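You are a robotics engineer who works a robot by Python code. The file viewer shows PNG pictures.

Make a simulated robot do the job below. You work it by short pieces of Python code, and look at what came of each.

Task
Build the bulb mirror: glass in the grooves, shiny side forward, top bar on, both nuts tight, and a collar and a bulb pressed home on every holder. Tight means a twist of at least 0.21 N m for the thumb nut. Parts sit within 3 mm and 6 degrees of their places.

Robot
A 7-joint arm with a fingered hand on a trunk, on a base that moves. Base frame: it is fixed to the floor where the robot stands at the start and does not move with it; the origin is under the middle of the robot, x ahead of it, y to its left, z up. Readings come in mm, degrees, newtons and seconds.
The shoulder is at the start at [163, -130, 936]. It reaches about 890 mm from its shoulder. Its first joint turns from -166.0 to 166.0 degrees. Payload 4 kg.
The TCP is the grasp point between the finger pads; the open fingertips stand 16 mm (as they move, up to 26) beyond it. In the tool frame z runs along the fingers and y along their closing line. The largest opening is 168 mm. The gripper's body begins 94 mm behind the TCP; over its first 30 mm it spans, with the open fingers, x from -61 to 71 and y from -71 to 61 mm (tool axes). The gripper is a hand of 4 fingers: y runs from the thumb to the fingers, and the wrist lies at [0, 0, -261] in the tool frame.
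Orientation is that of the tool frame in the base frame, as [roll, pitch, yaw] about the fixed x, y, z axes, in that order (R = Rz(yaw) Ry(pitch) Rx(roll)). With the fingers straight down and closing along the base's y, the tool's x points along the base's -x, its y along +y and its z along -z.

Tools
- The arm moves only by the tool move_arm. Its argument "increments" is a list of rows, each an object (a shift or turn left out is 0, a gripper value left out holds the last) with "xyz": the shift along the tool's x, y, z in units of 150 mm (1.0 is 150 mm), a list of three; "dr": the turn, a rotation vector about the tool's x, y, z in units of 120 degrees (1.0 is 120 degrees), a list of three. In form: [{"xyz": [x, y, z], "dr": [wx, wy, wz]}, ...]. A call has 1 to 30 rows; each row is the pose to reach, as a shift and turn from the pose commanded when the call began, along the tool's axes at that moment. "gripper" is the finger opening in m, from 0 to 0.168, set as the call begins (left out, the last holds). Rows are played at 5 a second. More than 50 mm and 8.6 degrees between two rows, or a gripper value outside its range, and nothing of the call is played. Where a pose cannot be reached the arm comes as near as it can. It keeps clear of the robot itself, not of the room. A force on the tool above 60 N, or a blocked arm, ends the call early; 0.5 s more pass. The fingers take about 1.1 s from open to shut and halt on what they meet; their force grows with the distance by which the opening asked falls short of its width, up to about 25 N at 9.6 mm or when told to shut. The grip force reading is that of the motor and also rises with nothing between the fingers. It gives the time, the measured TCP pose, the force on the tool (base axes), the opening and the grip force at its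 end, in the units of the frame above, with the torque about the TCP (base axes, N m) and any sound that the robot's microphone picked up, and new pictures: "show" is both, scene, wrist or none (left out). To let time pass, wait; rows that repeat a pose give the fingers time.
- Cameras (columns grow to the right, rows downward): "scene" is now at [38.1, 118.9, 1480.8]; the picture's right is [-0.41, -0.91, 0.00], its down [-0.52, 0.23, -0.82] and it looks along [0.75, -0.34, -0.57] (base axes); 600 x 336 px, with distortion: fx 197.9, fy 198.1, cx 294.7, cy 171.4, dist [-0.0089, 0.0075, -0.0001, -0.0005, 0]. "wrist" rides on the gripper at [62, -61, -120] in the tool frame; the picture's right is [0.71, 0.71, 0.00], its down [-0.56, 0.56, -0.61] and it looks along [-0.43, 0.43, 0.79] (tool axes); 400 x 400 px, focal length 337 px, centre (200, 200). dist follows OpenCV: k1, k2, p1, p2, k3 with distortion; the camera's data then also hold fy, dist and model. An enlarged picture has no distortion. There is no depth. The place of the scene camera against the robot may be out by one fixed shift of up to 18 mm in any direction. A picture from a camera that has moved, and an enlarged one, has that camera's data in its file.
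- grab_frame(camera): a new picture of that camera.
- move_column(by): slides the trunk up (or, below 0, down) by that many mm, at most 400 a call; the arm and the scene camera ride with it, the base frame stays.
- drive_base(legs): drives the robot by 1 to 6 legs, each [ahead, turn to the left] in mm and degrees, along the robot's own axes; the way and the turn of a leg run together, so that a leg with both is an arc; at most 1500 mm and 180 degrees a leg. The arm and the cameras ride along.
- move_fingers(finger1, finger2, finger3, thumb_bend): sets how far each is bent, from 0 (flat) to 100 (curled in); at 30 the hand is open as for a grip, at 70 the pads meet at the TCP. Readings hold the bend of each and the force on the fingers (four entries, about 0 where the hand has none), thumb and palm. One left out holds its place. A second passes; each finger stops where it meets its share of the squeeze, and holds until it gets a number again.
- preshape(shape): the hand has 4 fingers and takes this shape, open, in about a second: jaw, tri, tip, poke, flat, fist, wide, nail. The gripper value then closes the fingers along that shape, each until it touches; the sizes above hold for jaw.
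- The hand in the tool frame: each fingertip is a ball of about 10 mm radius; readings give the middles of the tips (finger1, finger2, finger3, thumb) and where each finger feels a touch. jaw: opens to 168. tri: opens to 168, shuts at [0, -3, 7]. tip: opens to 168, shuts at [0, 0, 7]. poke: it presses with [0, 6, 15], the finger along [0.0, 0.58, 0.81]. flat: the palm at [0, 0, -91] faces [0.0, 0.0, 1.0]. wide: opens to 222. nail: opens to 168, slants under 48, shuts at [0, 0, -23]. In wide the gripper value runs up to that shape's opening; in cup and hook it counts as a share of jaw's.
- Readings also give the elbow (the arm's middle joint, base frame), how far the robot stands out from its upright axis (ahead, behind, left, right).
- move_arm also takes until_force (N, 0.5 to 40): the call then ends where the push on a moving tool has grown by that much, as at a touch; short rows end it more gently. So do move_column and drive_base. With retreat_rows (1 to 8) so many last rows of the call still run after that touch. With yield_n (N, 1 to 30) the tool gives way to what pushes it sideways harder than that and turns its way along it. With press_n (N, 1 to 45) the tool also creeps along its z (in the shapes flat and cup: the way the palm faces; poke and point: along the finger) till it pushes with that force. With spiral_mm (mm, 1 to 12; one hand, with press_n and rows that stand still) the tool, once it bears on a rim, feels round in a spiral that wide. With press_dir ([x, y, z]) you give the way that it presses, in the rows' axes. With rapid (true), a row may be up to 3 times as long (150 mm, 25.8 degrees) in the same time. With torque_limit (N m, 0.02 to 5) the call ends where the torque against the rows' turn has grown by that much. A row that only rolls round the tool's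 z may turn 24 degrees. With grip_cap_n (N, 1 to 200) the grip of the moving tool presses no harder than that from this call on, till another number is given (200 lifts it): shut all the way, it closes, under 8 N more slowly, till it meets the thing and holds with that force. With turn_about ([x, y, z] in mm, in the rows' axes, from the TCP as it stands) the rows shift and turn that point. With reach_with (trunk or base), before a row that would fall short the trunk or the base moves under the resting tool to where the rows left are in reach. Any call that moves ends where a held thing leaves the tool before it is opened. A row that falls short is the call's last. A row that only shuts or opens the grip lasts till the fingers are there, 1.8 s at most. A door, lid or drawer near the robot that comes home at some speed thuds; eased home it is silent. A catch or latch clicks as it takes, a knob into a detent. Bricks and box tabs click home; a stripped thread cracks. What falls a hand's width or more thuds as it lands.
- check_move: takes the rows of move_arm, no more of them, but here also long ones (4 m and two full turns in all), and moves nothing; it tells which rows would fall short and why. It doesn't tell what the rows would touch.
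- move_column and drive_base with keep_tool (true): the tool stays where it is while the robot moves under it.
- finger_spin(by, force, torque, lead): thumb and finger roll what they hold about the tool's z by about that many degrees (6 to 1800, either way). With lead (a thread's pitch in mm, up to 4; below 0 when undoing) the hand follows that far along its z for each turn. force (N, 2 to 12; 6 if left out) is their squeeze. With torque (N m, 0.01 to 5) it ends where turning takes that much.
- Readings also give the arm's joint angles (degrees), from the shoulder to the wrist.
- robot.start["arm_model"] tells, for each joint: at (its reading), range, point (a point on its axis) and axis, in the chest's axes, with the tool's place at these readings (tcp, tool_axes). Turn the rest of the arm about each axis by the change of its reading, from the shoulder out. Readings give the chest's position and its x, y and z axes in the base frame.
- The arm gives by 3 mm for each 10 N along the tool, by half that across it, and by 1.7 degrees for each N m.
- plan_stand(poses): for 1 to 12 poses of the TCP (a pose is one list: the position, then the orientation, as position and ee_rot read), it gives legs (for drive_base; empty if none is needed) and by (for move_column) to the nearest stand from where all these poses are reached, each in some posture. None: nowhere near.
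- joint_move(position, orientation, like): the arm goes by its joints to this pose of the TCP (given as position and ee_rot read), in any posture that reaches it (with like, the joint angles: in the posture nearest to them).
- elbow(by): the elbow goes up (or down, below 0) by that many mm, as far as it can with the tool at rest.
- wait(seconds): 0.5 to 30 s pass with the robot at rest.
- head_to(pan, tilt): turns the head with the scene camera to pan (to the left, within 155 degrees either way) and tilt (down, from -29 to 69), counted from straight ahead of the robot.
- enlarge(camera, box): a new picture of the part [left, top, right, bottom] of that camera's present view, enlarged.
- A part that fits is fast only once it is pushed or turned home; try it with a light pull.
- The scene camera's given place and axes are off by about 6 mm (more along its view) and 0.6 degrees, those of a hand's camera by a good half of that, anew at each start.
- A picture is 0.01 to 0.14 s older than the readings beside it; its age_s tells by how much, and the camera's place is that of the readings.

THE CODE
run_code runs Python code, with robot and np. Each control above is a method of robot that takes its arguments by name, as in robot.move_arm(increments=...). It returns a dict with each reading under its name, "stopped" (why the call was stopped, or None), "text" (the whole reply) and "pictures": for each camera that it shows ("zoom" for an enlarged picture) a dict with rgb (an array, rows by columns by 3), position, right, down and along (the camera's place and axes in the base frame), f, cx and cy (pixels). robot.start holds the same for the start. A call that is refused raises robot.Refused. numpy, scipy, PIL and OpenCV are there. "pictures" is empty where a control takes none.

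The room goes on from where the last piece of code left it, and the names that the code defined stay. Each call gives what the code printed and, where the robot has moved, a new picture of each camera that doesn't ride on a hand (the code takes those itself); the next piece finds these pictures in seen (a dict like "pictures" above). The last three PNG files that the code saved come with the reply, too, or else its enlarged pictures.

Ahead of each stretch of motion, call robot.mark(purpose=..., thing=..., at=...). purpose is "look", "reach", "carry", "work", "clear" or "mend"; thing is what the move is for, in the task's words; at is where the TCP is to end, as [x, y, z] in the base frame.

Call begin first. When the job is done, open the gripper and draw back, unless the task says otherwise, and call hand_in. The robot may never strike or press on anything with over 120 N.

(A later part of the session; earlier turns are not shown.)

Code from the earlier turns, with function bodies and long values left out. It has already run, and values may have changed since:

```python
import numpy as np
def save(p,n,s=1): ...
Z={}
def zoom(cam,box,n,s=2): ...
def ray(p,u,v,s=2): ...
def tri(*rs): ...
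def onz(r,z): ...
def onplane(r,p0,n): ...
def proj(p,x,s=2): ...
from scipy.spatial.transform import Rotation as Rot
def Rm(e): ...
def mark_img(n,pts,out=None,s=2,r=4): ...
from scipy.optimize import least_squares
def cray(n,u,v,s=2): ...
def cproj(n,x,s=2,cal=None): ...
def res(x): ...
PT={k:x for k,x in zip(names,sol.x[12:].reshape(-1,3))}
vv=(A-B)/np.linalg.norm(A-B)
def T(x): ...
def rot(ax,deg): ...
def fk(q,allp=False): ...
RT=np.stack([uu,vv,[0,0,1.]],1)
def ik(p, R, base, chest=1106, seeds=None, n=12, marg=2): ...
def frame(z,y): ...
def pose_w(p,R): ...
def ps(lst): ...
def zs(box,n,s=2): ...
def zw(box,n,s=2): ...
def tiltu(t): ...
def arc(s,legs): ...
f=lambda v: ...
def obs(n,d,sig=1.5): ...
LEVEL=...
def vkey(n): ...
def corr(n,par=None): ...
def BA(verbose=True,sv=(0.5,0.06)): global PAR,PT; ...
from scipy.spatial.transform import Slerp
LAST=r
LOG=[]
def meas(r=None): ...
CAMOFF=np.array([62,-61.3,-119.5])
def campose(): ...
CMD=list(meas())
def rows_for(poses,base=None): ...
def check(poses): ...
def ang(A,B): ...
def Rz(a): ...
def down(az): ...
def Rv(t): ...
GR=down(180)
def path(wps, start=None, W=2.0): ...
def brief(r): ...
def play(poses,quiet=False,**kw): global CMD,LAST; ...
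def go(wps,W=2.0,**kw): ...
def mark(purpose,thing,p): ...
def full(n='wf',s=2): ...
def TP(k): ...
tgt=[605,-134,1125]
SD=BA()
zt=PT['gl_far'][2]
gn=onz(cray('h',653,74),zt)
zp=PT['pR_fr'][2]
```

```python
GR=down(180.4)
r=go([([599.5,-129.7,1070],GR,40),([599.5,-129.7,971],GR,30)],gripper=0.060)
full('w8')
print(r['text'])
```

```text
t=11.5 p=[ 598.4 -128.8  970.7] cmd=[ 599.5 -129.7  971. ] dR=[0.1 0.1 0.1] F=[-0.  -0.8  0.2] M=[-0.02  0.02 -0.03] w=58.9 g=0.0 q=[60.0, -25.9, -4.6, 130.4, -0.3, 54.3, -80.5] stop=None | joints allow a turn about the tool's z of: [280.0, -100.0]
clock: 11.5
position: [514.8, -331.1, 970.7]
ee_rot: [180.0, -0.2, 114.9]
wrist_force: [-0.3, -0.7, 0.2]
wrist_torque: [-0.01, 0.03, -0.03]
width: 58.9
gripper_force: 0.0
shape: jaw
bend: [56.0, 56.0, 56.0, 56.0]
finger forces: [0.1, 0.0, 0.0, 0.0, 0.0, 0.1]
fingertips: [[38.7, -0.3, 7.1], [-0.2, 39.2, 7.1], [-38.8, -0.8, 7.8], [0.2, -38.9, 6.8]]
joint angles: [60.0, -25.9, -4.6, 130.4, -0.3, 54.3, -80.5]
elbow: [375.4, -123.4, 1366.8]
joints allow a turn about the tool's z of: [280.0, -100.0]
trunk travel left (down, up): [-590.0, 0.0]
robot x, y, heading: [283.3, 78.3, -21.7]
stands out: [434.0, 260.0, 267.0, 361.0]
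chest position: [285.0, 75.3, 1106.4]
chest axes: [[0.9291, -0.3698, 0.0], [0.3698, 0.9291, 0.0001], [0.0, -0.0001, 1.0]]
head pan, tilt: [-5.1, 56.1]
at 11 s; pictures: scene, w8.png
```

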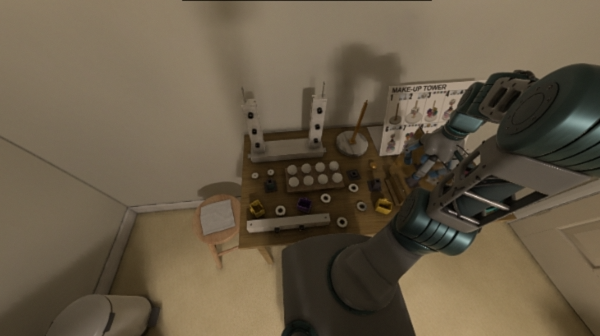

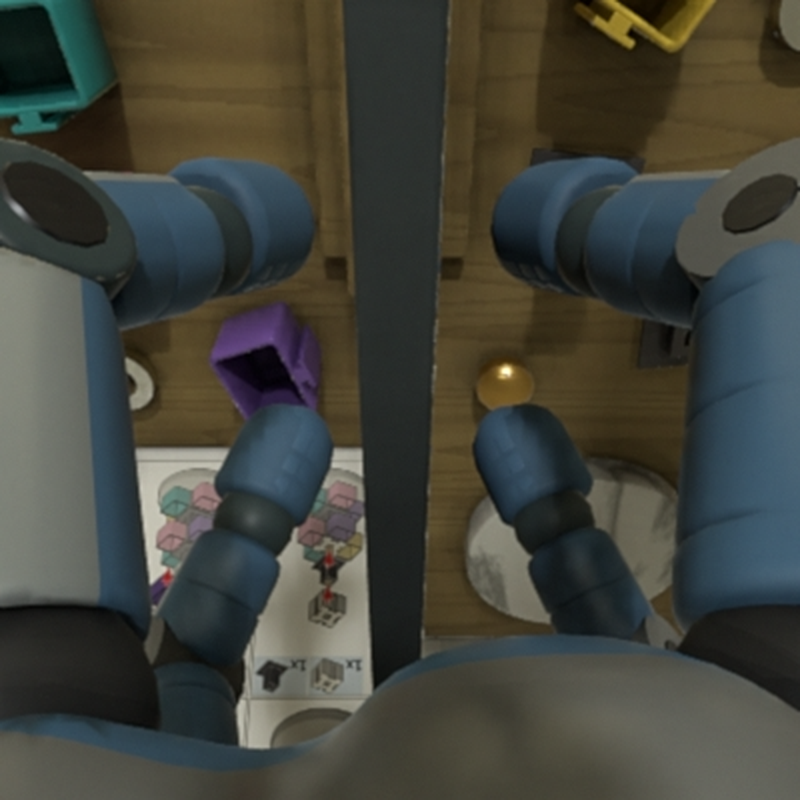

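```python
r=play([tuple(CMD)],gripper=0.0)
print(r['text'])
mark('carry','glass',[857.5,311.6,995])
r=go([([599.5,-129.7,990],GR,10)])
print(r['text'])
full('w9')
```

```text
t=13.6 p=[ 598.4 -128.9  971.2] cmd=[ 599.5 -129.7  971. ] dR=[0.1 0.1 0.1] F=[ 0.3 -1.2 -0.7] M=[-0.03 -0.01 -0.01] w=9.6 g=21.6 q=[60.0, -25.9, -4.8, 130.4, -0.2, 54.3, -80.5] stop=None | mean force: [0.08, 0.15, 0.21] ; touch: [[12.1, -6.1, 6.8], [-5.8, 11.5, 6.5], [-8.3, 5.6, 6.6], [5.8, -8.4, 6.8]] ; joints allow a turn about the tool's z of: [280.0, -100.0]
clock: 13.6
position: [514.8, -331.2, 971.2]
ee_rot: [180.0, -0.1, 114.9]
wrist_force: [-0.1, -1.2, -0.7]
mean force: [0.08, 0.15, 0.21]
wrist_torque: [-0.03, 0.0, -0.01]
width: 9.6
gripper_force: 21.6
shape: jaw
bend: [66.0, 66.0, 68.0, 68.0]
finger forces: [1.3, 1.5, 1.4, 0.0, 1.6, 0.1]
fingertips: [[18.0, -0.1, 7.1], [0.0, 16.2, 7.2], [-14.4, 0.0, 6.9], [0.2, -13.8, 6.7]]
touch: [[12.1, -6.1, 6.8], [-5.8, 11.5, 6.5], [-8.3, 5.6, 6.6], [5.8, -8.4, 6.8]]
joint angles: [60.0, -25.9, -4.8, 130.4, -0.2, 54.3, -80.5]
elbow: [375.4, -123.4, 1366.8]
joints allow a turn about the tool's z of: [280.0, -100.0]
trunk travel left (down, up): [-590.0, 0.0]
robot x, y, heading: [283.3, 78.3, -21.7]
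stands out: [425.0, 260.0, 267.0, 353.0]
chest position: [284.9, 75.4, 1106.4]
chest axes: [[0.9291, -0.3699, 0.0], [0.3699, 0.9291, 0.0001], [-0.0001, -0.0001, 1.0]]
head pan, tilt: [-5.1, 56.1]
t=14.8 p=[ 599.1 -129.5  989.3] cmd=[ 599.5 -129.7  990. ] dR=[0.1 0.1 0.1] F=[ 0.5  0.2 -5.6] M=[-0.02  0.   -0.03] w=10.2 g=24.6 q=[59.9, -25.8, -6.6, 128.3, -0.3, 58.3, -80.5] stop=None | touch: [[9.9, -4.2, 6.0], [-4.1, 8.7, 5.3], [-6.9, 4.6, 6.1], [4.5, -6.9, 6.0]] ; joints allow a turn about the tool's z of: [280.0, -100.0]
clock: 14.8
position: [515.2, -332.0, 989.3]
ee_rot: [180.0, -0.2, 114.9]
wrist_force: [0.5, 0.0, -5.6]
wrist_torque: [-0.02, 0.01, -0.03]
width: 10.2
gripper_force: 24.6
shape: jaw
bend: [68.0, 68.0, 69.0, 68.0]
finger forces: [21.6, 20.8, 20.8, 0.0, 24.6, 0.0]
fingertips: [[13.7, 0.6, 7.0], [0.0, 13.9, 6.1], [-12.2, 0.5, 5.8], [-0.3, -11.0, 4.9]]
touch: [[9.9, -4.2, 6.0], [-4.1, 8.7, 5.3], [-6.9, 4.6, 6.1], [4.5, -6.9, 6.0]]
joint angles: [59.9, -25.8, -6.6, 128.3, -0.3, 58.3, -80.5]
elbow: [366.7, -115.3, 1371.7]
joints allow a turn about the tool's z of: [280.0, -100.0]
trunk travel left (down, up): [-590.0, 0.0]
robot x, y, heading: [283.3, 78.3, -21.7]
stands out: [425.0, 260.0, 267.0, 353.0]
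chest position: [285.0, 75.1, 1106.4]
chest axes: [[0.9291, -0.3698, -0.0002], [0.3698, 0.9291, 0.0003], [0.0001, -0.0003, 1.0]]
head pan, tilt: [-5.1, 56.1]
at 15 s; pictures: scene, w9.png
```

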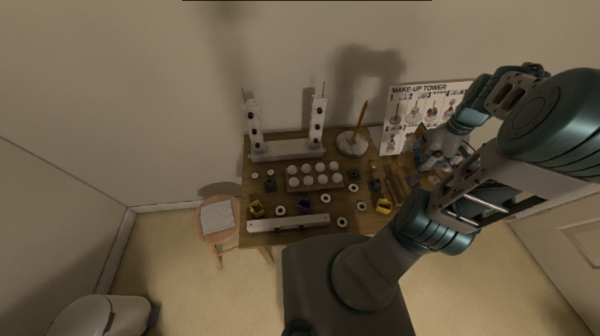

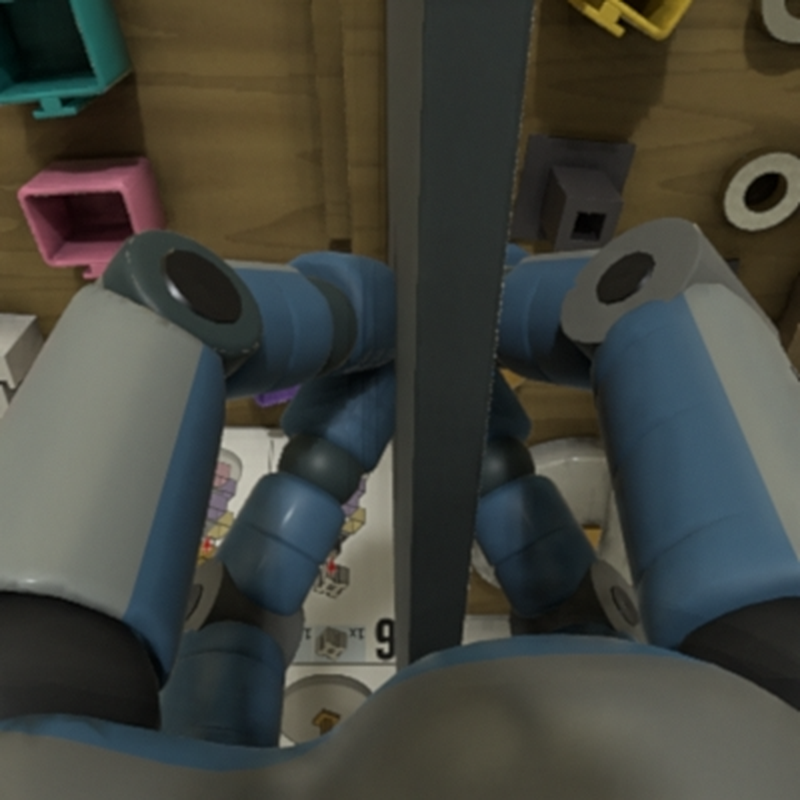

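```python
GF=down(270.4)
wps=[([599.5,-129.7,1050],GR,25),([670,20,1170],Rv(2)@down(215),42),([765,311.6,1268],Rv(10)@GF,42)]
ps_=path(wps,W=2.5);print(len(ps_),check(ps_))
```

```text
18 every row is in reach
fingertips at the last pose, as now bent (base frame): [[814.0, 16.0, 1260.0], [821.0, 34.0, 1260.0], [838.0, 27.0, 1264.0], [831.0, 12.0, 1264.0]]
at 15 s; pictures: scene
```

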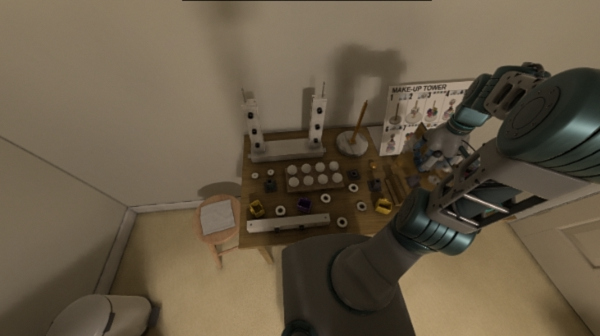

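```python
r=play(ps_);print(r['fingertips'],r['touch'],r['finger forces'])
full('w10');zs([220,10,400,130],'s8')
```

```text
t=19.0 p=[ 765.5  312.5 1268.1] cmd=[ 765.   311.6 1268. ] dR=[-0.   0.3  0.2] F=[ 0.9  0.9 -4.8] M=[-0.03  0.01 -0.04] w=10.1 g=26.0 q=[16.9, -51.2, 14.0, 45.9, -13.9, 112.5, -89.9] stop=None | touch: [[9.5, -3.5, 5.8], [-4.1, 9.2, 5.6], [-6.7, 3.5, 5.2], [3.6, -7.1, 4.5]] ; joints allow a turn about the tool's z of: [300.0, -80.0]
[[13.7, 0.6, 7.0], [0.0, 13.9, 6.1], [-10.8, 0.5, 5.1], [-0.3, -11.0, 4.9]] [[9.5, -3.5, 5.8], [-4.1, 9.2, 5.6], [-6.7, 3.5, 5.2], [3.6, -7.1, 4.5]] [22.2, 22.5, 23.2, 0.0, 24.3, 0.0]
at 19 s; pictures: scene, w10.png, s8.png
```

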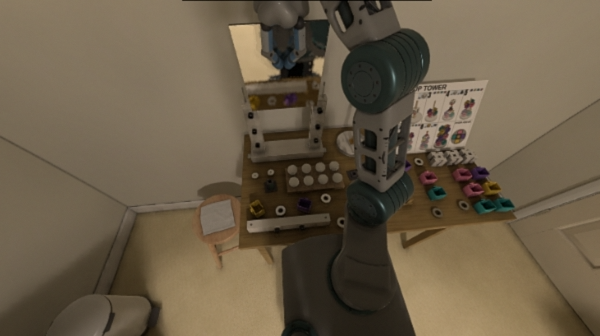

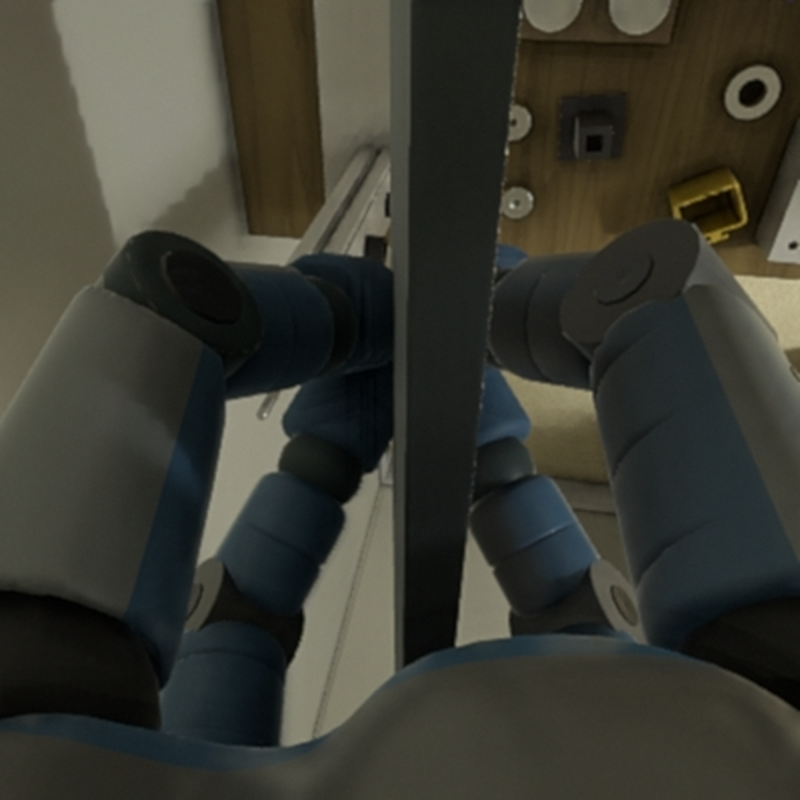

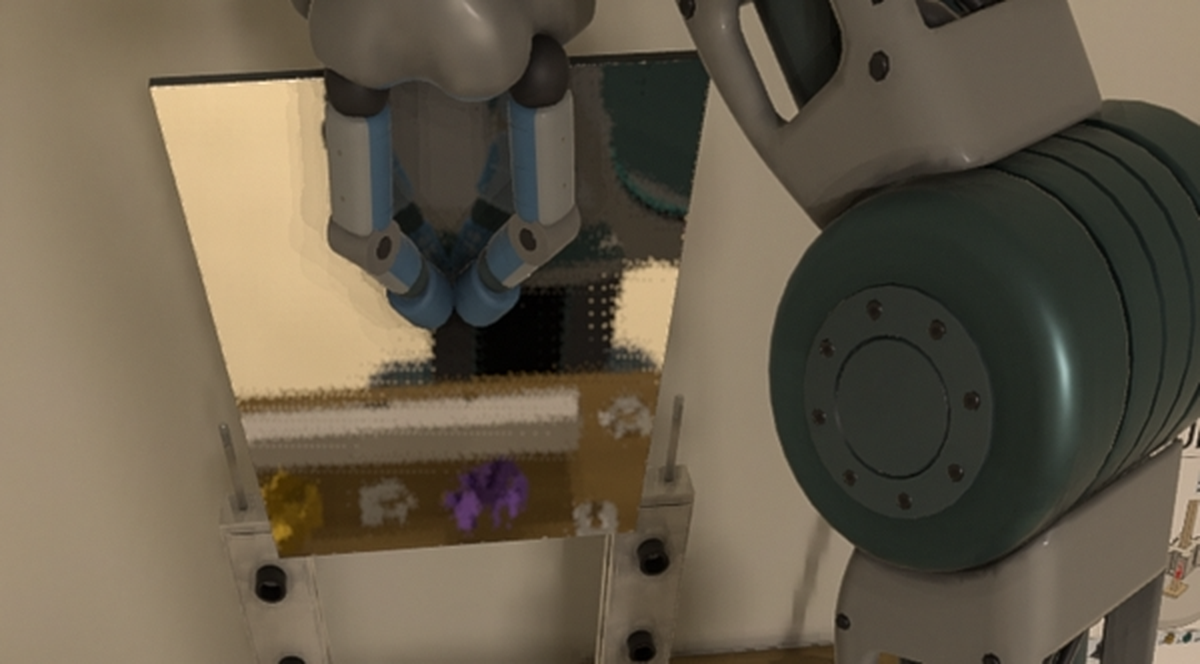

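```python
zs([240,88,345,122],'s9');zs([222,10,345,40],'s10');zs([265,45,345,95],'s11')
```

```text
at 19 s; pictures: s9.png, s10.png, s11.png
```

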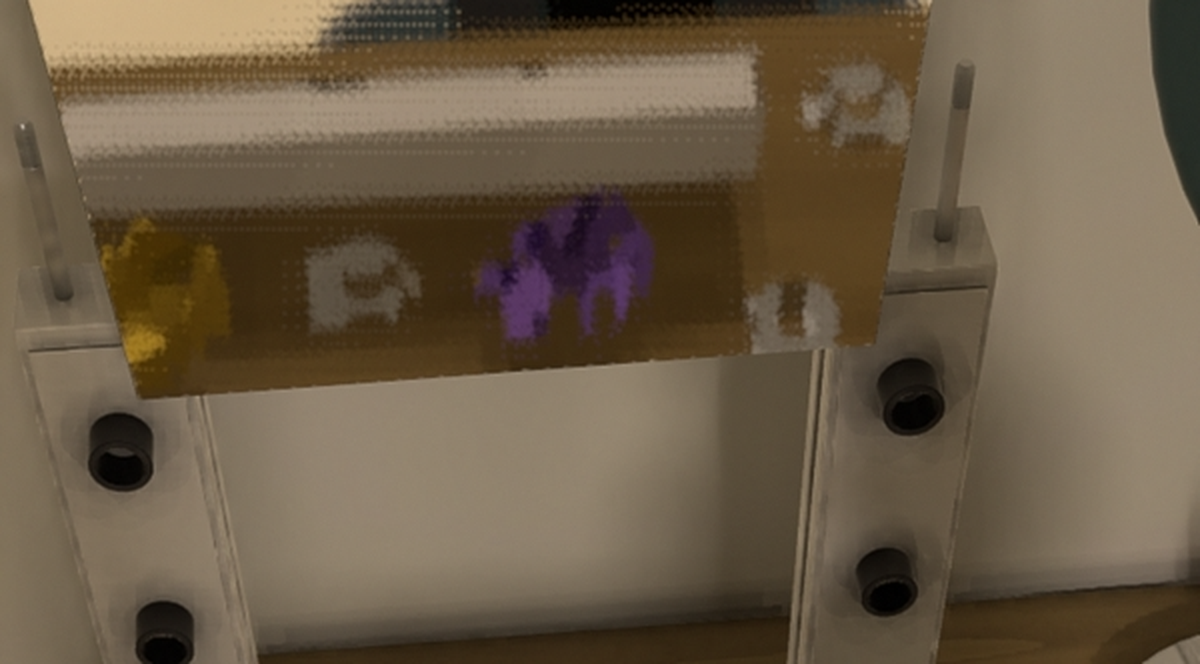

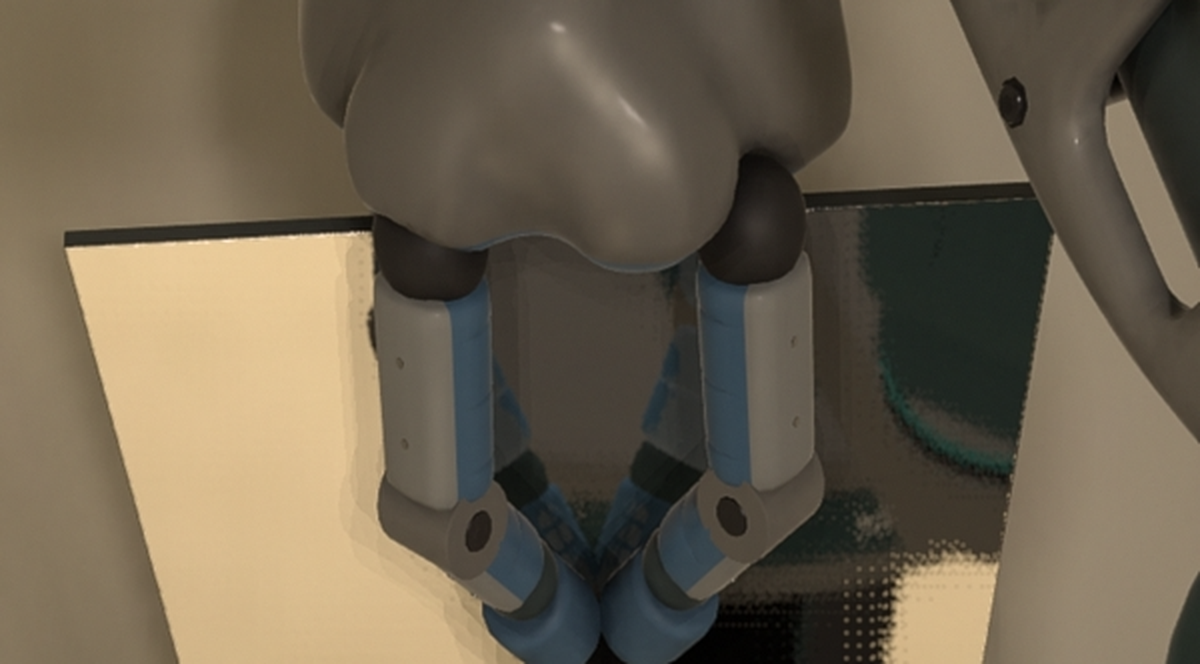

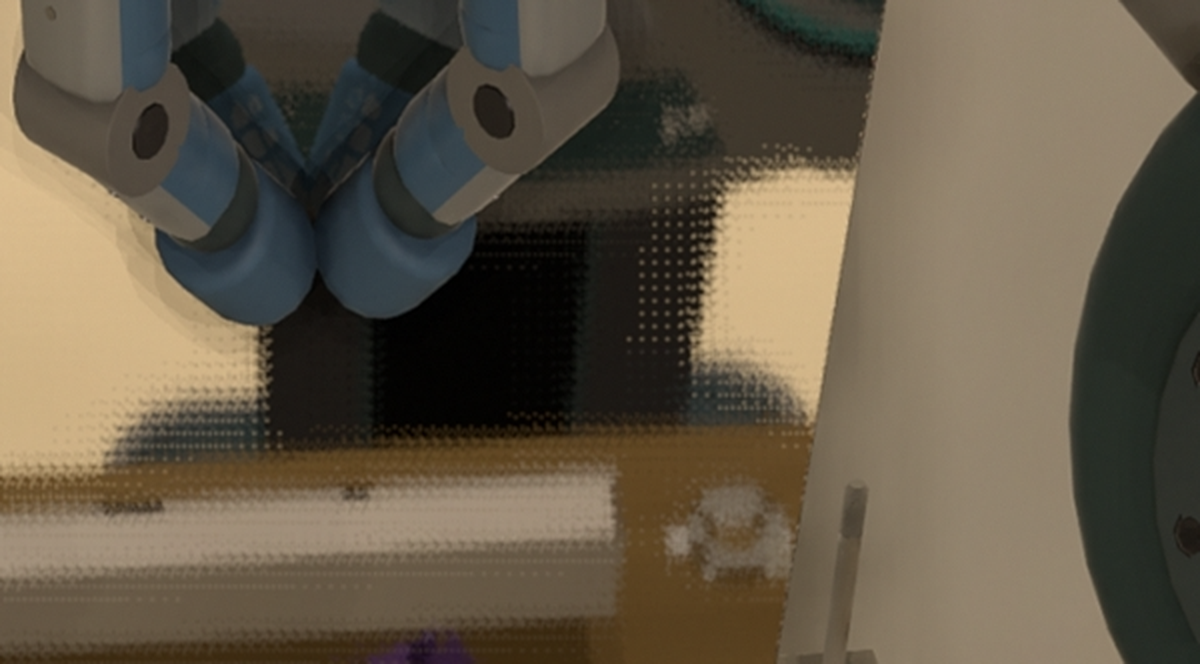

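```python
def tc(n): # corrected camera in the table frame
    c=dict(corr(n))
    for k in('position','right','down','along'): c[k]=RT.T@c[k]
    return c
def tray(n,u,v): return ray(tc(n),u,v)
def tproj(n,x): return proj(tc(n),x)
def toolpose(n): # tool pose from a wrist picture's given camera pose
    p=Z[n];B=RT.T@np.stack([p['right'],p['down'],p['along']],1);R=B@BC.T;U,_,Vt=np.linalg.svd(R);R=U@Vt
    return RT.T@p['position']-R@CAMOFF,R
BC=np.stack([[0.7071,0.7071,0],[-0.5578,0.5578,-0.6146],[-0.4346,0.4346,0.7888]],1)
for n in ['i','w1','w5','w8','w9','w10']: print(n,toolpose(n)[0].round(1))
def linedist(c,A,B,q):
    a=proj(c,A);b=proj(c,B);d=(b-a)/np.linalg.norm(b-a);return d[0]*(q[1]-a[1])-d[1]*(q[0]-a[0])
pT,RTl=toolpose('w10');tch=pT+RTl@np.mean(LAST['touch'],0)
C9,C10,CW=tc('s9'),tc('s10'),tc('w10')
def G(x,a,b,c): # a: -1 front,+1 back; b: +1 left; c: 0 bottom, 1 top
    return x[:3]+Rot.from_rotvec(np.radians(x[3:6])).as_matrix()@np.array([a*2.5,b*x[6]/2,c*x[7]])
def f(x):
    r=list((proj(C9,G(x,-1,1,0))-[139,399])/1.5)+list((proj(C9,G(x,-1,-1,0))-[877,345])/1.5)+list((proj(C10,G(x,-1,1,1))-[65,248])/2)+list((proj(C10,G(x,1,1,1))-[64,233])/2)
    r+=[linedist(C10,G(x,-1,1,1),G(x,-1,-1,1),(1030,198))/2,linedist(C10,G(x,-1,-1,1),G(x,-1,-1,0),(1053,236))/2,linedist(C9,G(x,-1,-1,1),G(x,-1,-1,0),(930,10))/2]
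    r+=[linedist(CW,G(x,1,-.5,1),G(x,1,.5,1),q)/12 for q in[(413,0),(404,660)]]+[linedist(CW,G(x,-1,-.5,1),G(x,-1,.5,1),q)/12 for q in[(522,0),(458,630)]]
    n=Rot.from_rotvec(np.radians(x[3:6])).as_matrix()[:,0];o=G(x,-1,0,0)
    r+=[(tch-x[:3])@n/1.0,(x[6]-212)/1,(x[7]-257)/2]
    for k,q in [('colC',(858,105)),('colE',(360,285)),('colD',(792,315)),('bar_tbr',(756,108)),('bar_tfr',(754,50))]:
        p=TP(k);r+=list((proj(C9,p-2*n*((p-o)@n))-q)/8)
    return np.array(r)
s=least_squares(f,[800,311,1096,0,-12,0,212,257]);print(s.x.round(2),s.fun.round(1),np.sqrt(np.diag(np.linalg.inv(s.jac.T@s.jac))).round(2))
gx=s.x;Rg=Rot.from_rotvec(np.radians(gx[3:6])).as_matrix()
print('tool',pT,np.degrees(Rot.from_matrix(RTl@down(270).T).as_rotvec()))
n=Rg[:,0];o=G(gx,-1,0,0)
def mray(nm,u,v):
    a,d=tray(nm,u,v);h=onplane((a,d),o,n);return h,d-2*n*(d@n)
for q in [(560,228),(560,175),(690,215),(560,428)]: print(q,[onplane(mray('s11',*q),[uq,0,0],[1,0,0]) for uq in (440,410,330)])
for q in [(262,400),(372,400),(575,400),(688,380)]: print(q,[onplane(mray('s11',*q),[uq,0,0],[1,0,0]) for uq in (410,330,240)])
```

```text
i [ 385.3  -38.  1156.9]
w1 [ 583.4   -7.2 1247.9]
w5 [ 603.8 -134.  1126.4]
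w8 [ 598.3 -129.7  970.3]
w9 [ 600.1 -130.4  989.7]
w10 [ 764.9  313.  1268.3]
[ 795.06  314.86 1095.48   -0.34  -10.55    0.14  211.44  258.67] [-0.1  0.5 -0.9 -0.9 -0.4  0.3  0.3  0.2  0.4  0.7  0.5 -0.2 -0.1 -0.4 -0.2  1.1 -0.6  0.8  0.5 -0.4  0.4 -0.5  0.4  0.5  0.9  0.4 -0.   0.3] [0.49 0.25 0.56 0.07 0.07 0.12 0.37 0.59]
tool [ 764.88669938  313.02575544 1268.27509511] [-0.01563625 -9.63065534  0.53434227]
(560, 228) [array([440. , 202.6, 886.4]), array([410. , 196.7, 851.8]), array([330. , 180.8, 759.6])]
(560, 175) [array([440. , 204.4, 910.8]), array([410. , 198.6, 877.3]), array([330., 183., 788.])]
(690, 215) [array([440. , 156.2, 888.7]), array([410. , 148.2, 854.3]), array([330. , 127. , 762.3])]
(560, 428) [array([440. , 194.8, 780.9]), array([410. , 188.5, 741.8]), array([330. , 171.8, 637.4])]
(262, 400) [array([410. , 310.5, 769.8]), array([330. , 307.3, 668.6]), array([240. , 303.7, 554.6])]
(372, 400) [array([410. , 266.5, 765.8]), array([330. , 258.4, 664.1]), array([240. , 249.2, 549.6])]
(575, 400) [array([410. , 183.6, 758.1]), array([330. , 166.3, 655.5]), array([240. , 146.8, 540.1])]
(688, 380) [array([410. , 138. , 765.5]), array([330. , 115.7, 663.8]), array([240. ,  90.6, 549.3])]
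at 19 s; pictures: none, as the robot has not moved
```

```python
GREL=(Rg.T@(CMD[0]-gx[:3]),Rg.T@CMD[1])
gu,gv,ZP=857.5,311.6,1081.4
def gpose(zb,phi,du=0,dv=0,roll=0,yaw=0):
    R=Rz(yaw)@Rv(phi)@rot([1,0,0],roll);D_=max(0,ZP-zb)
    b=np.array([gu+du+min(D_,60)/2*np.tan(np.radians(phi)),gv+dv,zb])
    return b+R@GREL[0],R@GREL[1]
for zb,phi in [(1090,10),(1087,9),(1085,8),(1078,8),(1072,7),(1066,6),(1055,4),(1040,2),(1020,0),(1000,0)]:
    pz=gpose(zb,phi)
    e,q=ik(*pz,(238.5,171,-1.1),seeds=[np.array(LAST['joint angles'])],marg=1)
    print(zb,phi,pz[0].round(1),round(e,1),q.round(0),check([gpose(1092,10.5),pz]).split('\n')[0][:200])
```

```text
1090 10 [ 829.1  307.3 1262.8] 0.0 [   1.  -24.   21.   36.   -8.  114. -106.] every row is in reach
1087 9 [ 832.1  307.3 1260.3] 0.0 [  -3.  -18.   22.   36.   -6.  114. -109.] every row is in reach
1085 8 [ 835.1  307.3 1258.7] 0.4 [ -17.    2.   21.   37.   -4.  114. -118.] every row is in reach
1078 8 [ 835.4  307.3 1251.7] 0.0 [  -4.  -17.   22.   38.   -6.  113. -111.] every row is in reach
1072 7 [ 838.8  307.3 1246. ] 0.0 [  -4.  -16.   23.   37.   -5.  113. -112.] every row is in reach
1066 6 [ 842.   307.3 1240.3] 0.0 [  -6.  -13.   24.   37.   -4.  114. -114.] every row is in reach
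1055 4 [ 848.2  307.3 1229.8] 0.2 [ -16.    1.   26.   37.   -1.  114. -120.] every row is in reach
1040 2 [ 854.1  307.3 1215.1] 0.3 [ -15.    0.   28.   36.   -0.  114. -121.] every row is in reach
1020 0 [ 859.5  307.3 1195.1] 0.0 [  -4.  -15.   32.   35.    1.  114. -118.] every row is in reach
1000 0 [ 859.5  307.3 1175.1] 0.0 [   9.  -33.   34.   36.    1.  110. -114.] every row is in reach
at 19 s; pictures: scene
```

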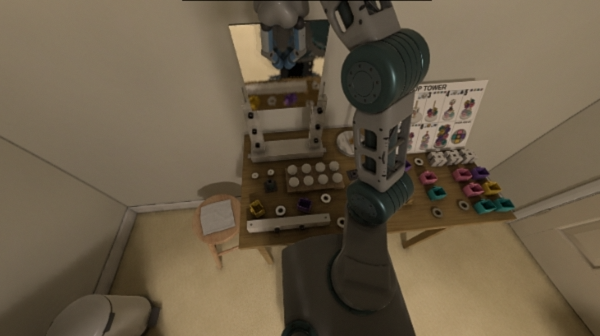

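```python
a=gpose(1092,10.2,du=-20);b=gpose(1087,9.5)
r=go([(a[0],a[1],25),(b[0],b[1],10)])
zs([240,88,275,112],'s12');zs([300,84,335,108],'s13');full('w11')
```

```text
t=20.9 p=[ 830.   307.1 1260.6] cmd=[ 830.6  307.3 1260. ] dR=[-0.1 -0.1 -0. ] F=[-0.   0.9 -4.9] M=[-0.04  0.04  0.04] w=10.1 g=24.5 q=[3.5, -27.6, 23.4, 33.8, -7.9, 114.6, -105.3] stop=None | touch: [[8.3, -3.4, 5.6], [-4.1, 9.2, 5.5], [-7.4, 3.1, 5.0], [2.8, -7.5, 5.7]] ; joints allow a turn about the tool's z of: [300.0, -60.0]
at 21 s; pictures: scene, s12.png, s13.png, w11.png
```

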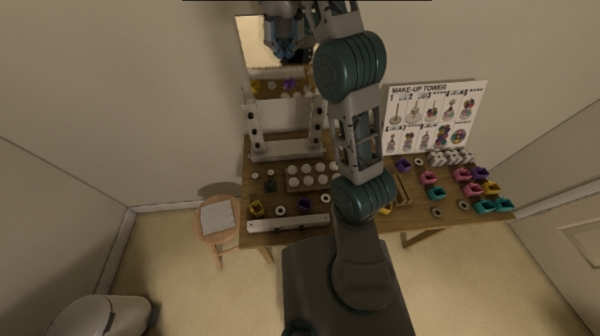

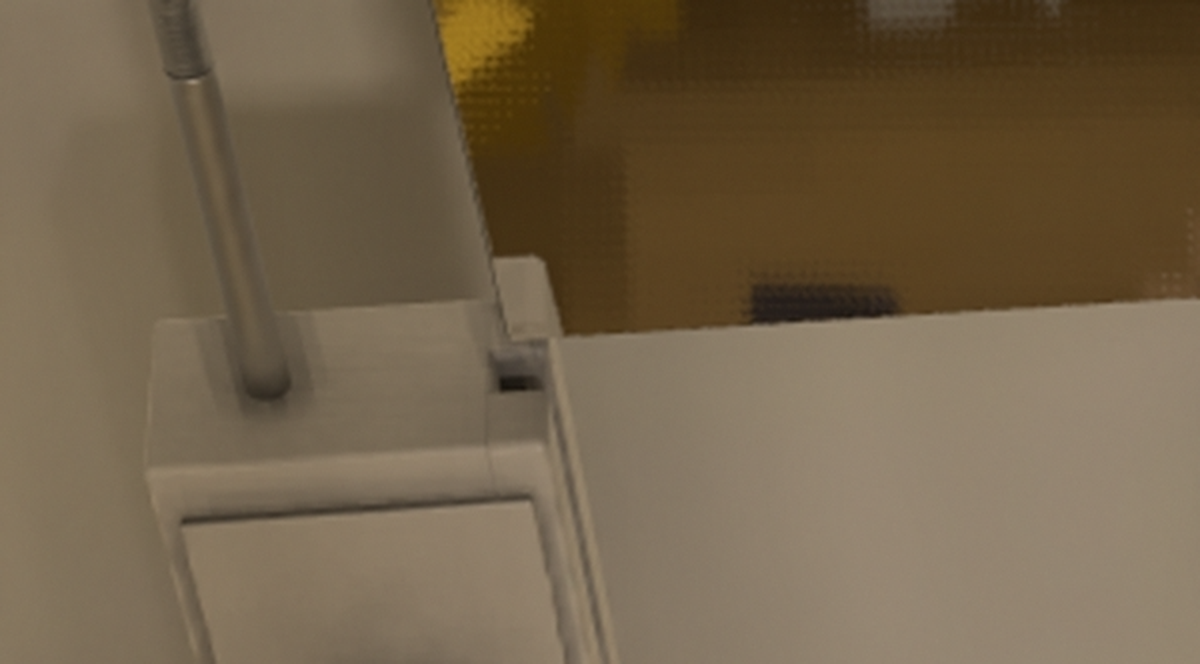

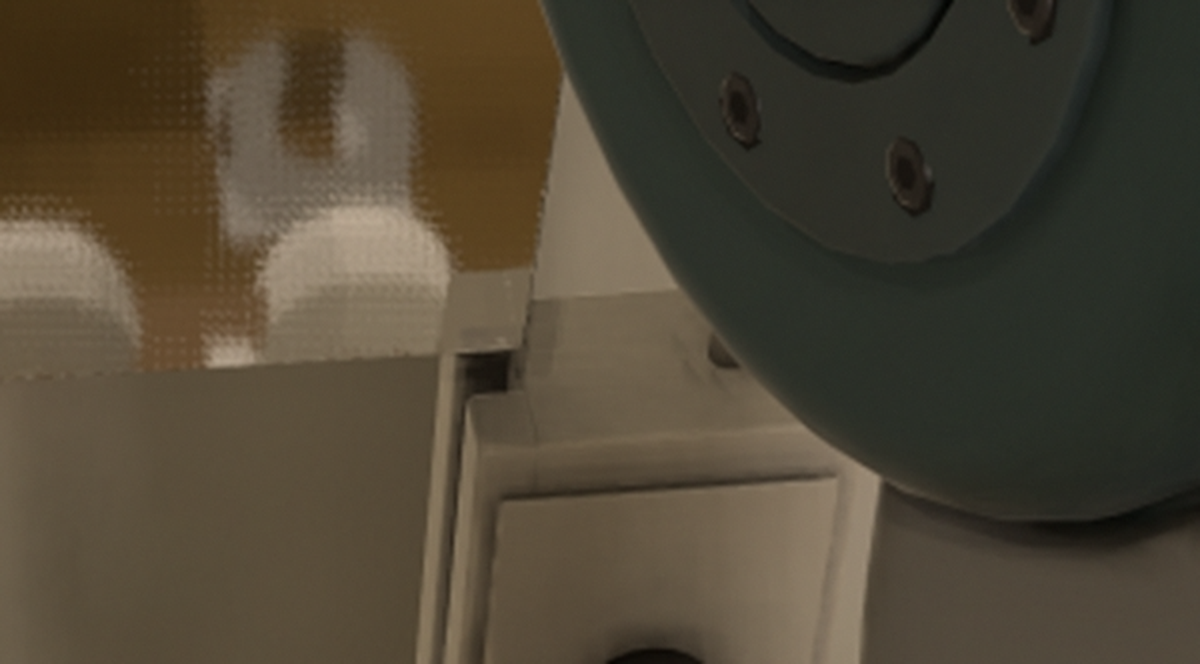

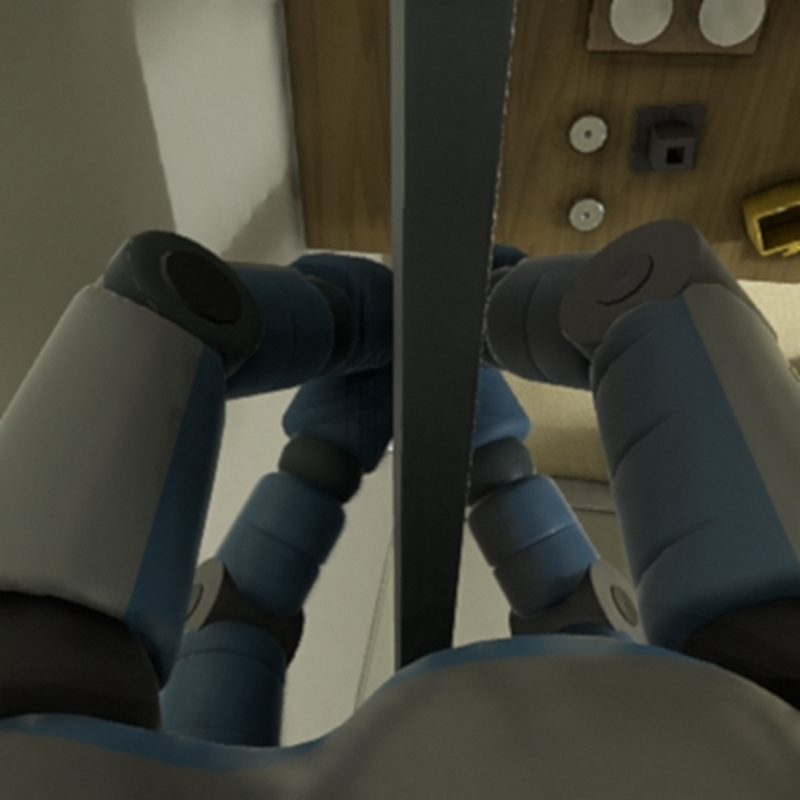

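```python
for n,cor,real,refl,grv in [('s12',(511,341),(545,443),(541,256),[(493,354),(498,391),(546,389)]),('s13',(523,349),(478,452),(452,273),[(524,391),(470,396)])]:
    p=onz(tray(n,*real),ZP);print('post corner',p,'groove',[onz(tray(n,*q),ZP) for q in grv])
    nn=np.array([np.cos(np.radians(9.3)),0,np.sin(np.radians(9.3))])
    o_,d_=tray(n,*refl)
    # mirrored point = p+2*s*nn lies on the ray
    A=np.stack([2*nn,-d_],1);sol_=np.linalg.lstsq(A,o_-p,rcond=None)[0]
    print(' corner',onplane(tray(n,*cor),p+sol_[0]*nn,nn),'at z 1086.6:',onz(tray(n,*cor),1086.6))
```

```text
post corner [ 843.6  412.  1081.4] groove [array([ 861.7,  418.6, 1081.4]), array([ 854.4,  417.9, 1081.4]), array([ 854.1,  411.9, 1081.4])]
 corner [ 858.5  415.6 1085.5] at z 1086.6: [ 857.   415.4 1086.6]
post corner [ 842.4  211.7 1081.4] groove [array([ 853.9,  203.9, 1081.4]), array([ 853.6,  211. , 1081.4])]
 corner [ 856.9  203.9 1085.4] at z 1086.6: [ 855.3  204.3 1086.6]
at 21 s; pictures: none, as the robot has not moved
```

```python
cor=dict(du=-2.2,dv=1.35,yaw=0.25)
ps_=[gpose(1086,9.3,**cor),gpose(1084,9,**cor),gpose(1081,8.6,**cor),gpose(1078,8.2,**cor),gpose(1075,7.8,**cor)]
r=play(ps_,until_force=3)
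zs([240,88,275,112],'s12');zs([300,84,335,108],'s13')
```

```text
t=22.3 p=[ 832.1  309.2 1255.8] cmd=[ 832.1  309.2 1255.8] dR=[0. 0. 0.] F=[-0.3 -0.2 -5.8] M=[-0.03  0.01 -0.01] w=10.2 g=24.7 q=[2.9, -26.8, 24.4, 33.1, -6.7, 115.3, -106.7] stop=stopped in row 5: the force on the tool changed by as much as was asked; the commanded pose now lies on the row's line, as far along as the tool got | touch: [[9.5, -4.7, 5.1], [-3.8, 9.6, 6.1], [-7.2, 2.4, 5.4], [3.5, -6.8, 6.3]] ; joints allow a turn about the tool's z of: [300.0, -60.0] ; stopped in row 5: the force on the tool changed by as much as was asked; the commanded pose now lies on the row's line, as far along as the tool got
at 22 s; pictures: scene, s12.png, s13.png
```

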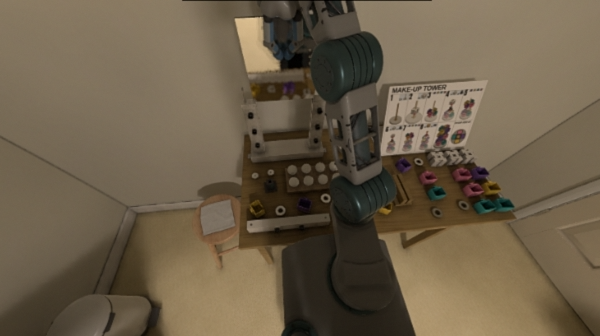

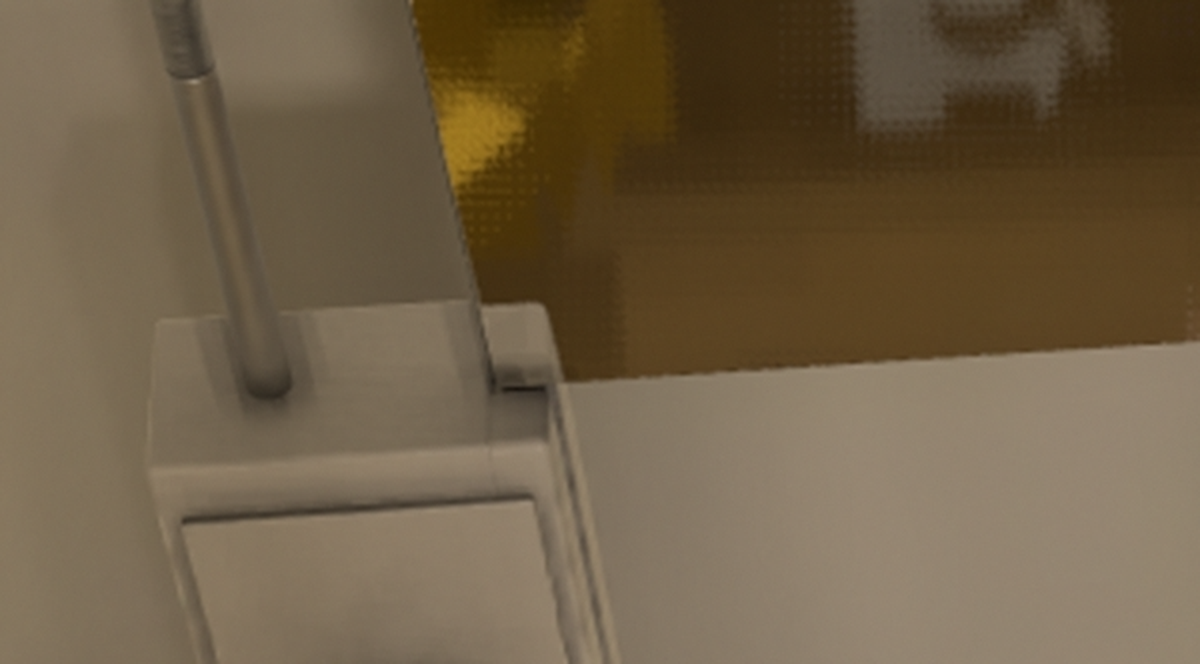

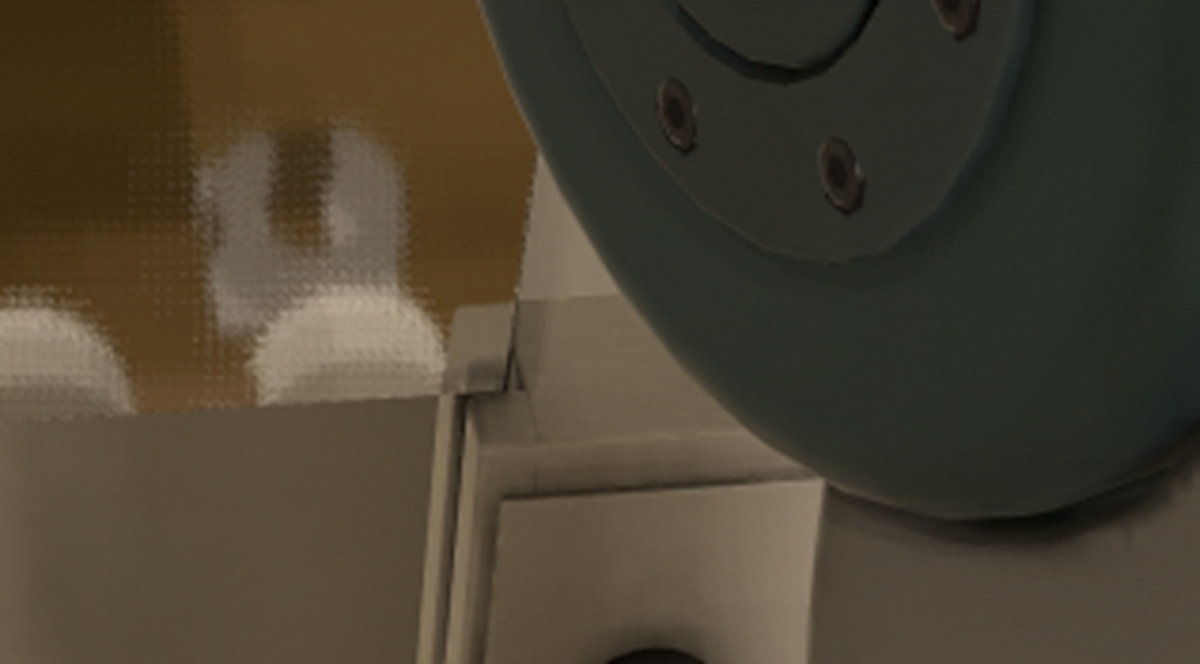

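```python
for n,co,real,refl in [('s12',(494,386),(545,443),(543,304)),('s13',(504,389),(478,452),(455,308))]:
    p=onz(tray(n,*real),ZP)
    nn=np.array([np.cos(np.radians(8.5)),0,np.sin(np.radians(8.5))])
    o_,d_=tray(n,*refl)
    A=np.stack([2*nn,-d_],1);sol_=np.linalg.lstsq(A,o_-p,rcond=None)[0]
    print(' corner',onplane(tray(n,*co),p+sol_[0]*nn,nn),'at z 1081.8:',onz(tray(n,*co),1081.8))
for zb,phi in [(1086,9.3),(1084,9),(1081,8.6),(1078,8.2)]: print(gpose(zb,phi,**cor)[0].round(1))
print(np.degrees(Rot.from_matrix(CMD[1]@gpose(1081,8.6,**cor)[1].T).as_rotvec()))
```

```text
corner [ 855.2  418.4 1081.5] at z 1081.8: [ 854.8  418.3 1081.8]
 corner [ 854.7  206.4 1081.2] at z 1081.8: [ 854.   206.5 1081.8]
[ 829.   308.6 1259.1]
[ 829.9  308.6 1257.3]
[ 831.2  308.6 1254.4]
[ 832.6  308.6 1251.6]
[-0.05747964  0.06297726  0.01056362]
at 22 s; pictures: none, as the robot has not moved
```

```python
ref=gpose(1081.5,8.55,**cor);OFF=CMD[0]-ref[0];print(OFF)
def gp2(zb,phi,dv=-1.3,du=0.2):
    p,R=gpose(zb,phi,**cor);return p+OFF+[du,dv,0],R
ps_=[gp2(1082,8.55),gp2(1081,8.4),gp2(1078.5,8.1),gp2(1076,7.8),gp2(1073,7.3),gp2(1070,6.7),gp2(1067,6.2)]
r=play(ps_,until_force=4)
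zs([240,88,275,112],'s12');zs([300,84,335,108],'s13')
```

```text
[0.81665294 0.60420752 0.8544746 ]
t=25.0 p=[ 839.5  306.4 1241.9] cmd=[ 840.2  307.9 1242.1] dR=[ 0.1  0.1 -0.1] F=[ 0.3  1.  -4.6] M=[-0.02  0.02  0.  ] w=10.2 g=25.0 q=[1.9, -24.7, 26.1, 33.7, -3.9, 115.1, -110.3] stop=None | touch: [[9.5, -3.8, 6.5], [-4.8, 8.5, 6.2], [-6.6, 2.9, 5.1], [2.8, -7.0, 5.7]] ; joints allow a turn about the tool's z of: [300.0, -60.0]
at 25 s; pictures: scene, s12.png, s13.png
```

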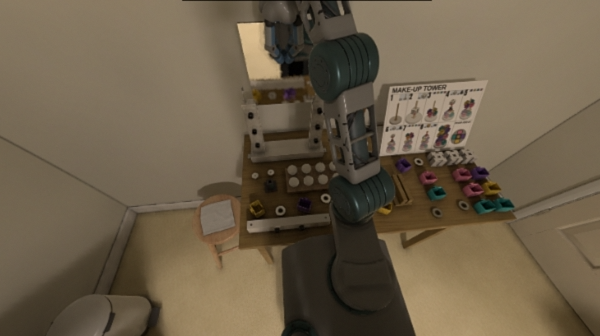

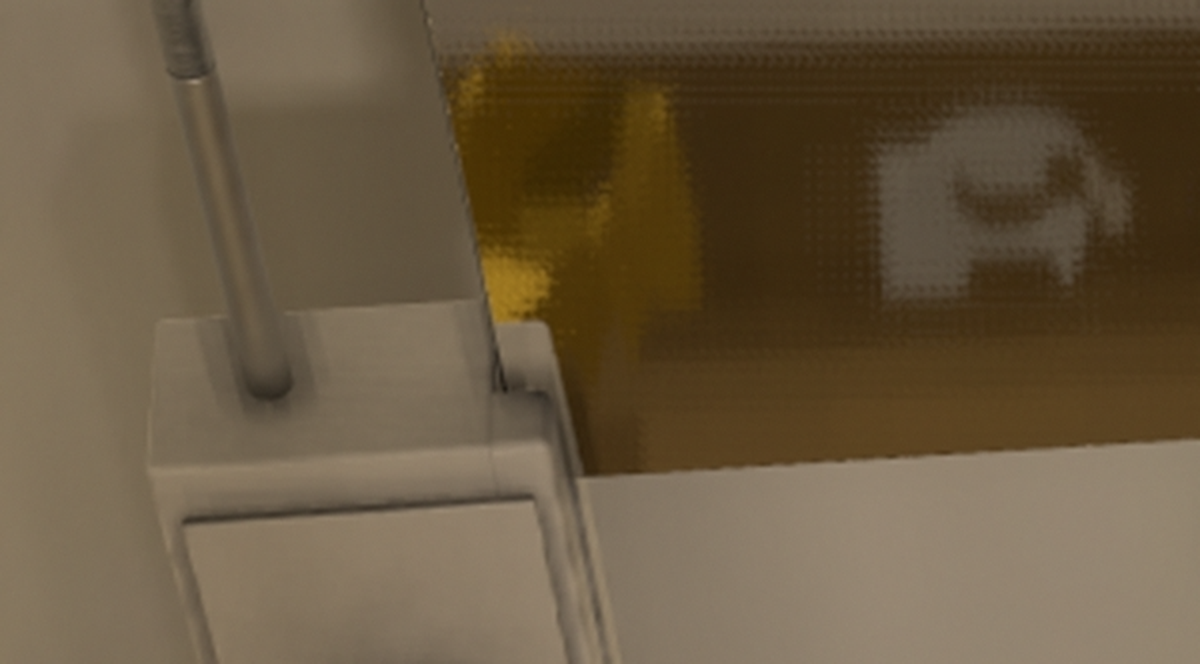

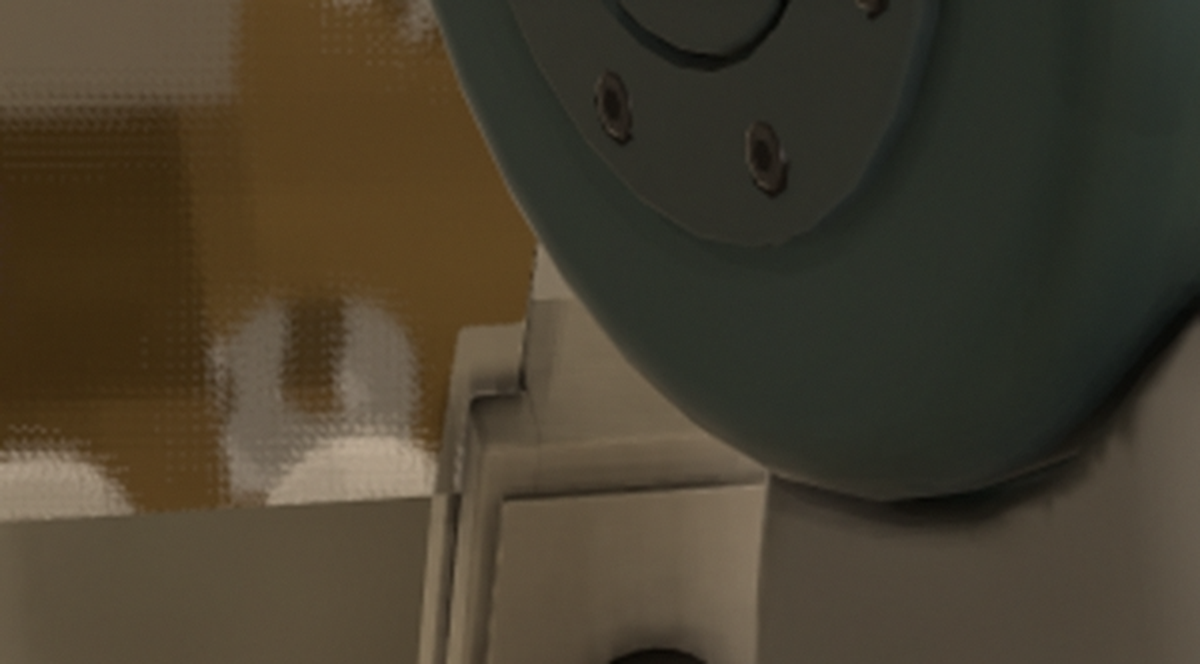

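```python
key=[(1067,6.2),(1060,5),(1052,3.6),(1040,2),(1022,0.5),(1008,0)]
zb=np.linspace(1067,1008,13)[1:]
ps_=[gp2(z,np.interp(z,[k[0] for k in key][::-1],[k[1] for k in key][::-1]),dv=-1.1,du=0.5) for z in zb]
r=play(ps_,until_force=8)
if not r['stopped']:
    p,R=gp2(920,0,dv=-1.1,du=0.5);r=go([(p,R,20)])
zs([230,60,345,165],'s14')
```

```text
t=26.2 p=[ 843.9  307.2 1238.2] cmd=[ 843.9  307.2 1238.2] dR=[0. 0. 0.] F=[ 0.5  0.3 -6.1] M=[-0.04  0.02  0.04] w=10.2 g=25.0 q=[-4.8, -15.0, 26.3, 34.7, -1.6, 115.2, -115.2] stop=stopped in row 3: the force on the tool changed by as much as was asked; the commanded pose now lies on the row's line, as far along as the tool got | touch: [[8.3, -4.1, 5.1], [-3.8, 9.7, 6.1], [-7.1, 2.7, 5.6], [3.4, -6.8, 5.0]] ; joints allow a turn about the tool's z of: [290.0, -50.0] ; stopped in row 3: the force on the tool changed by as much as was asked; the commanded pose now lies on the row's line, as far along as the tool got
at 26 s; pictures: scene, s14.png
```

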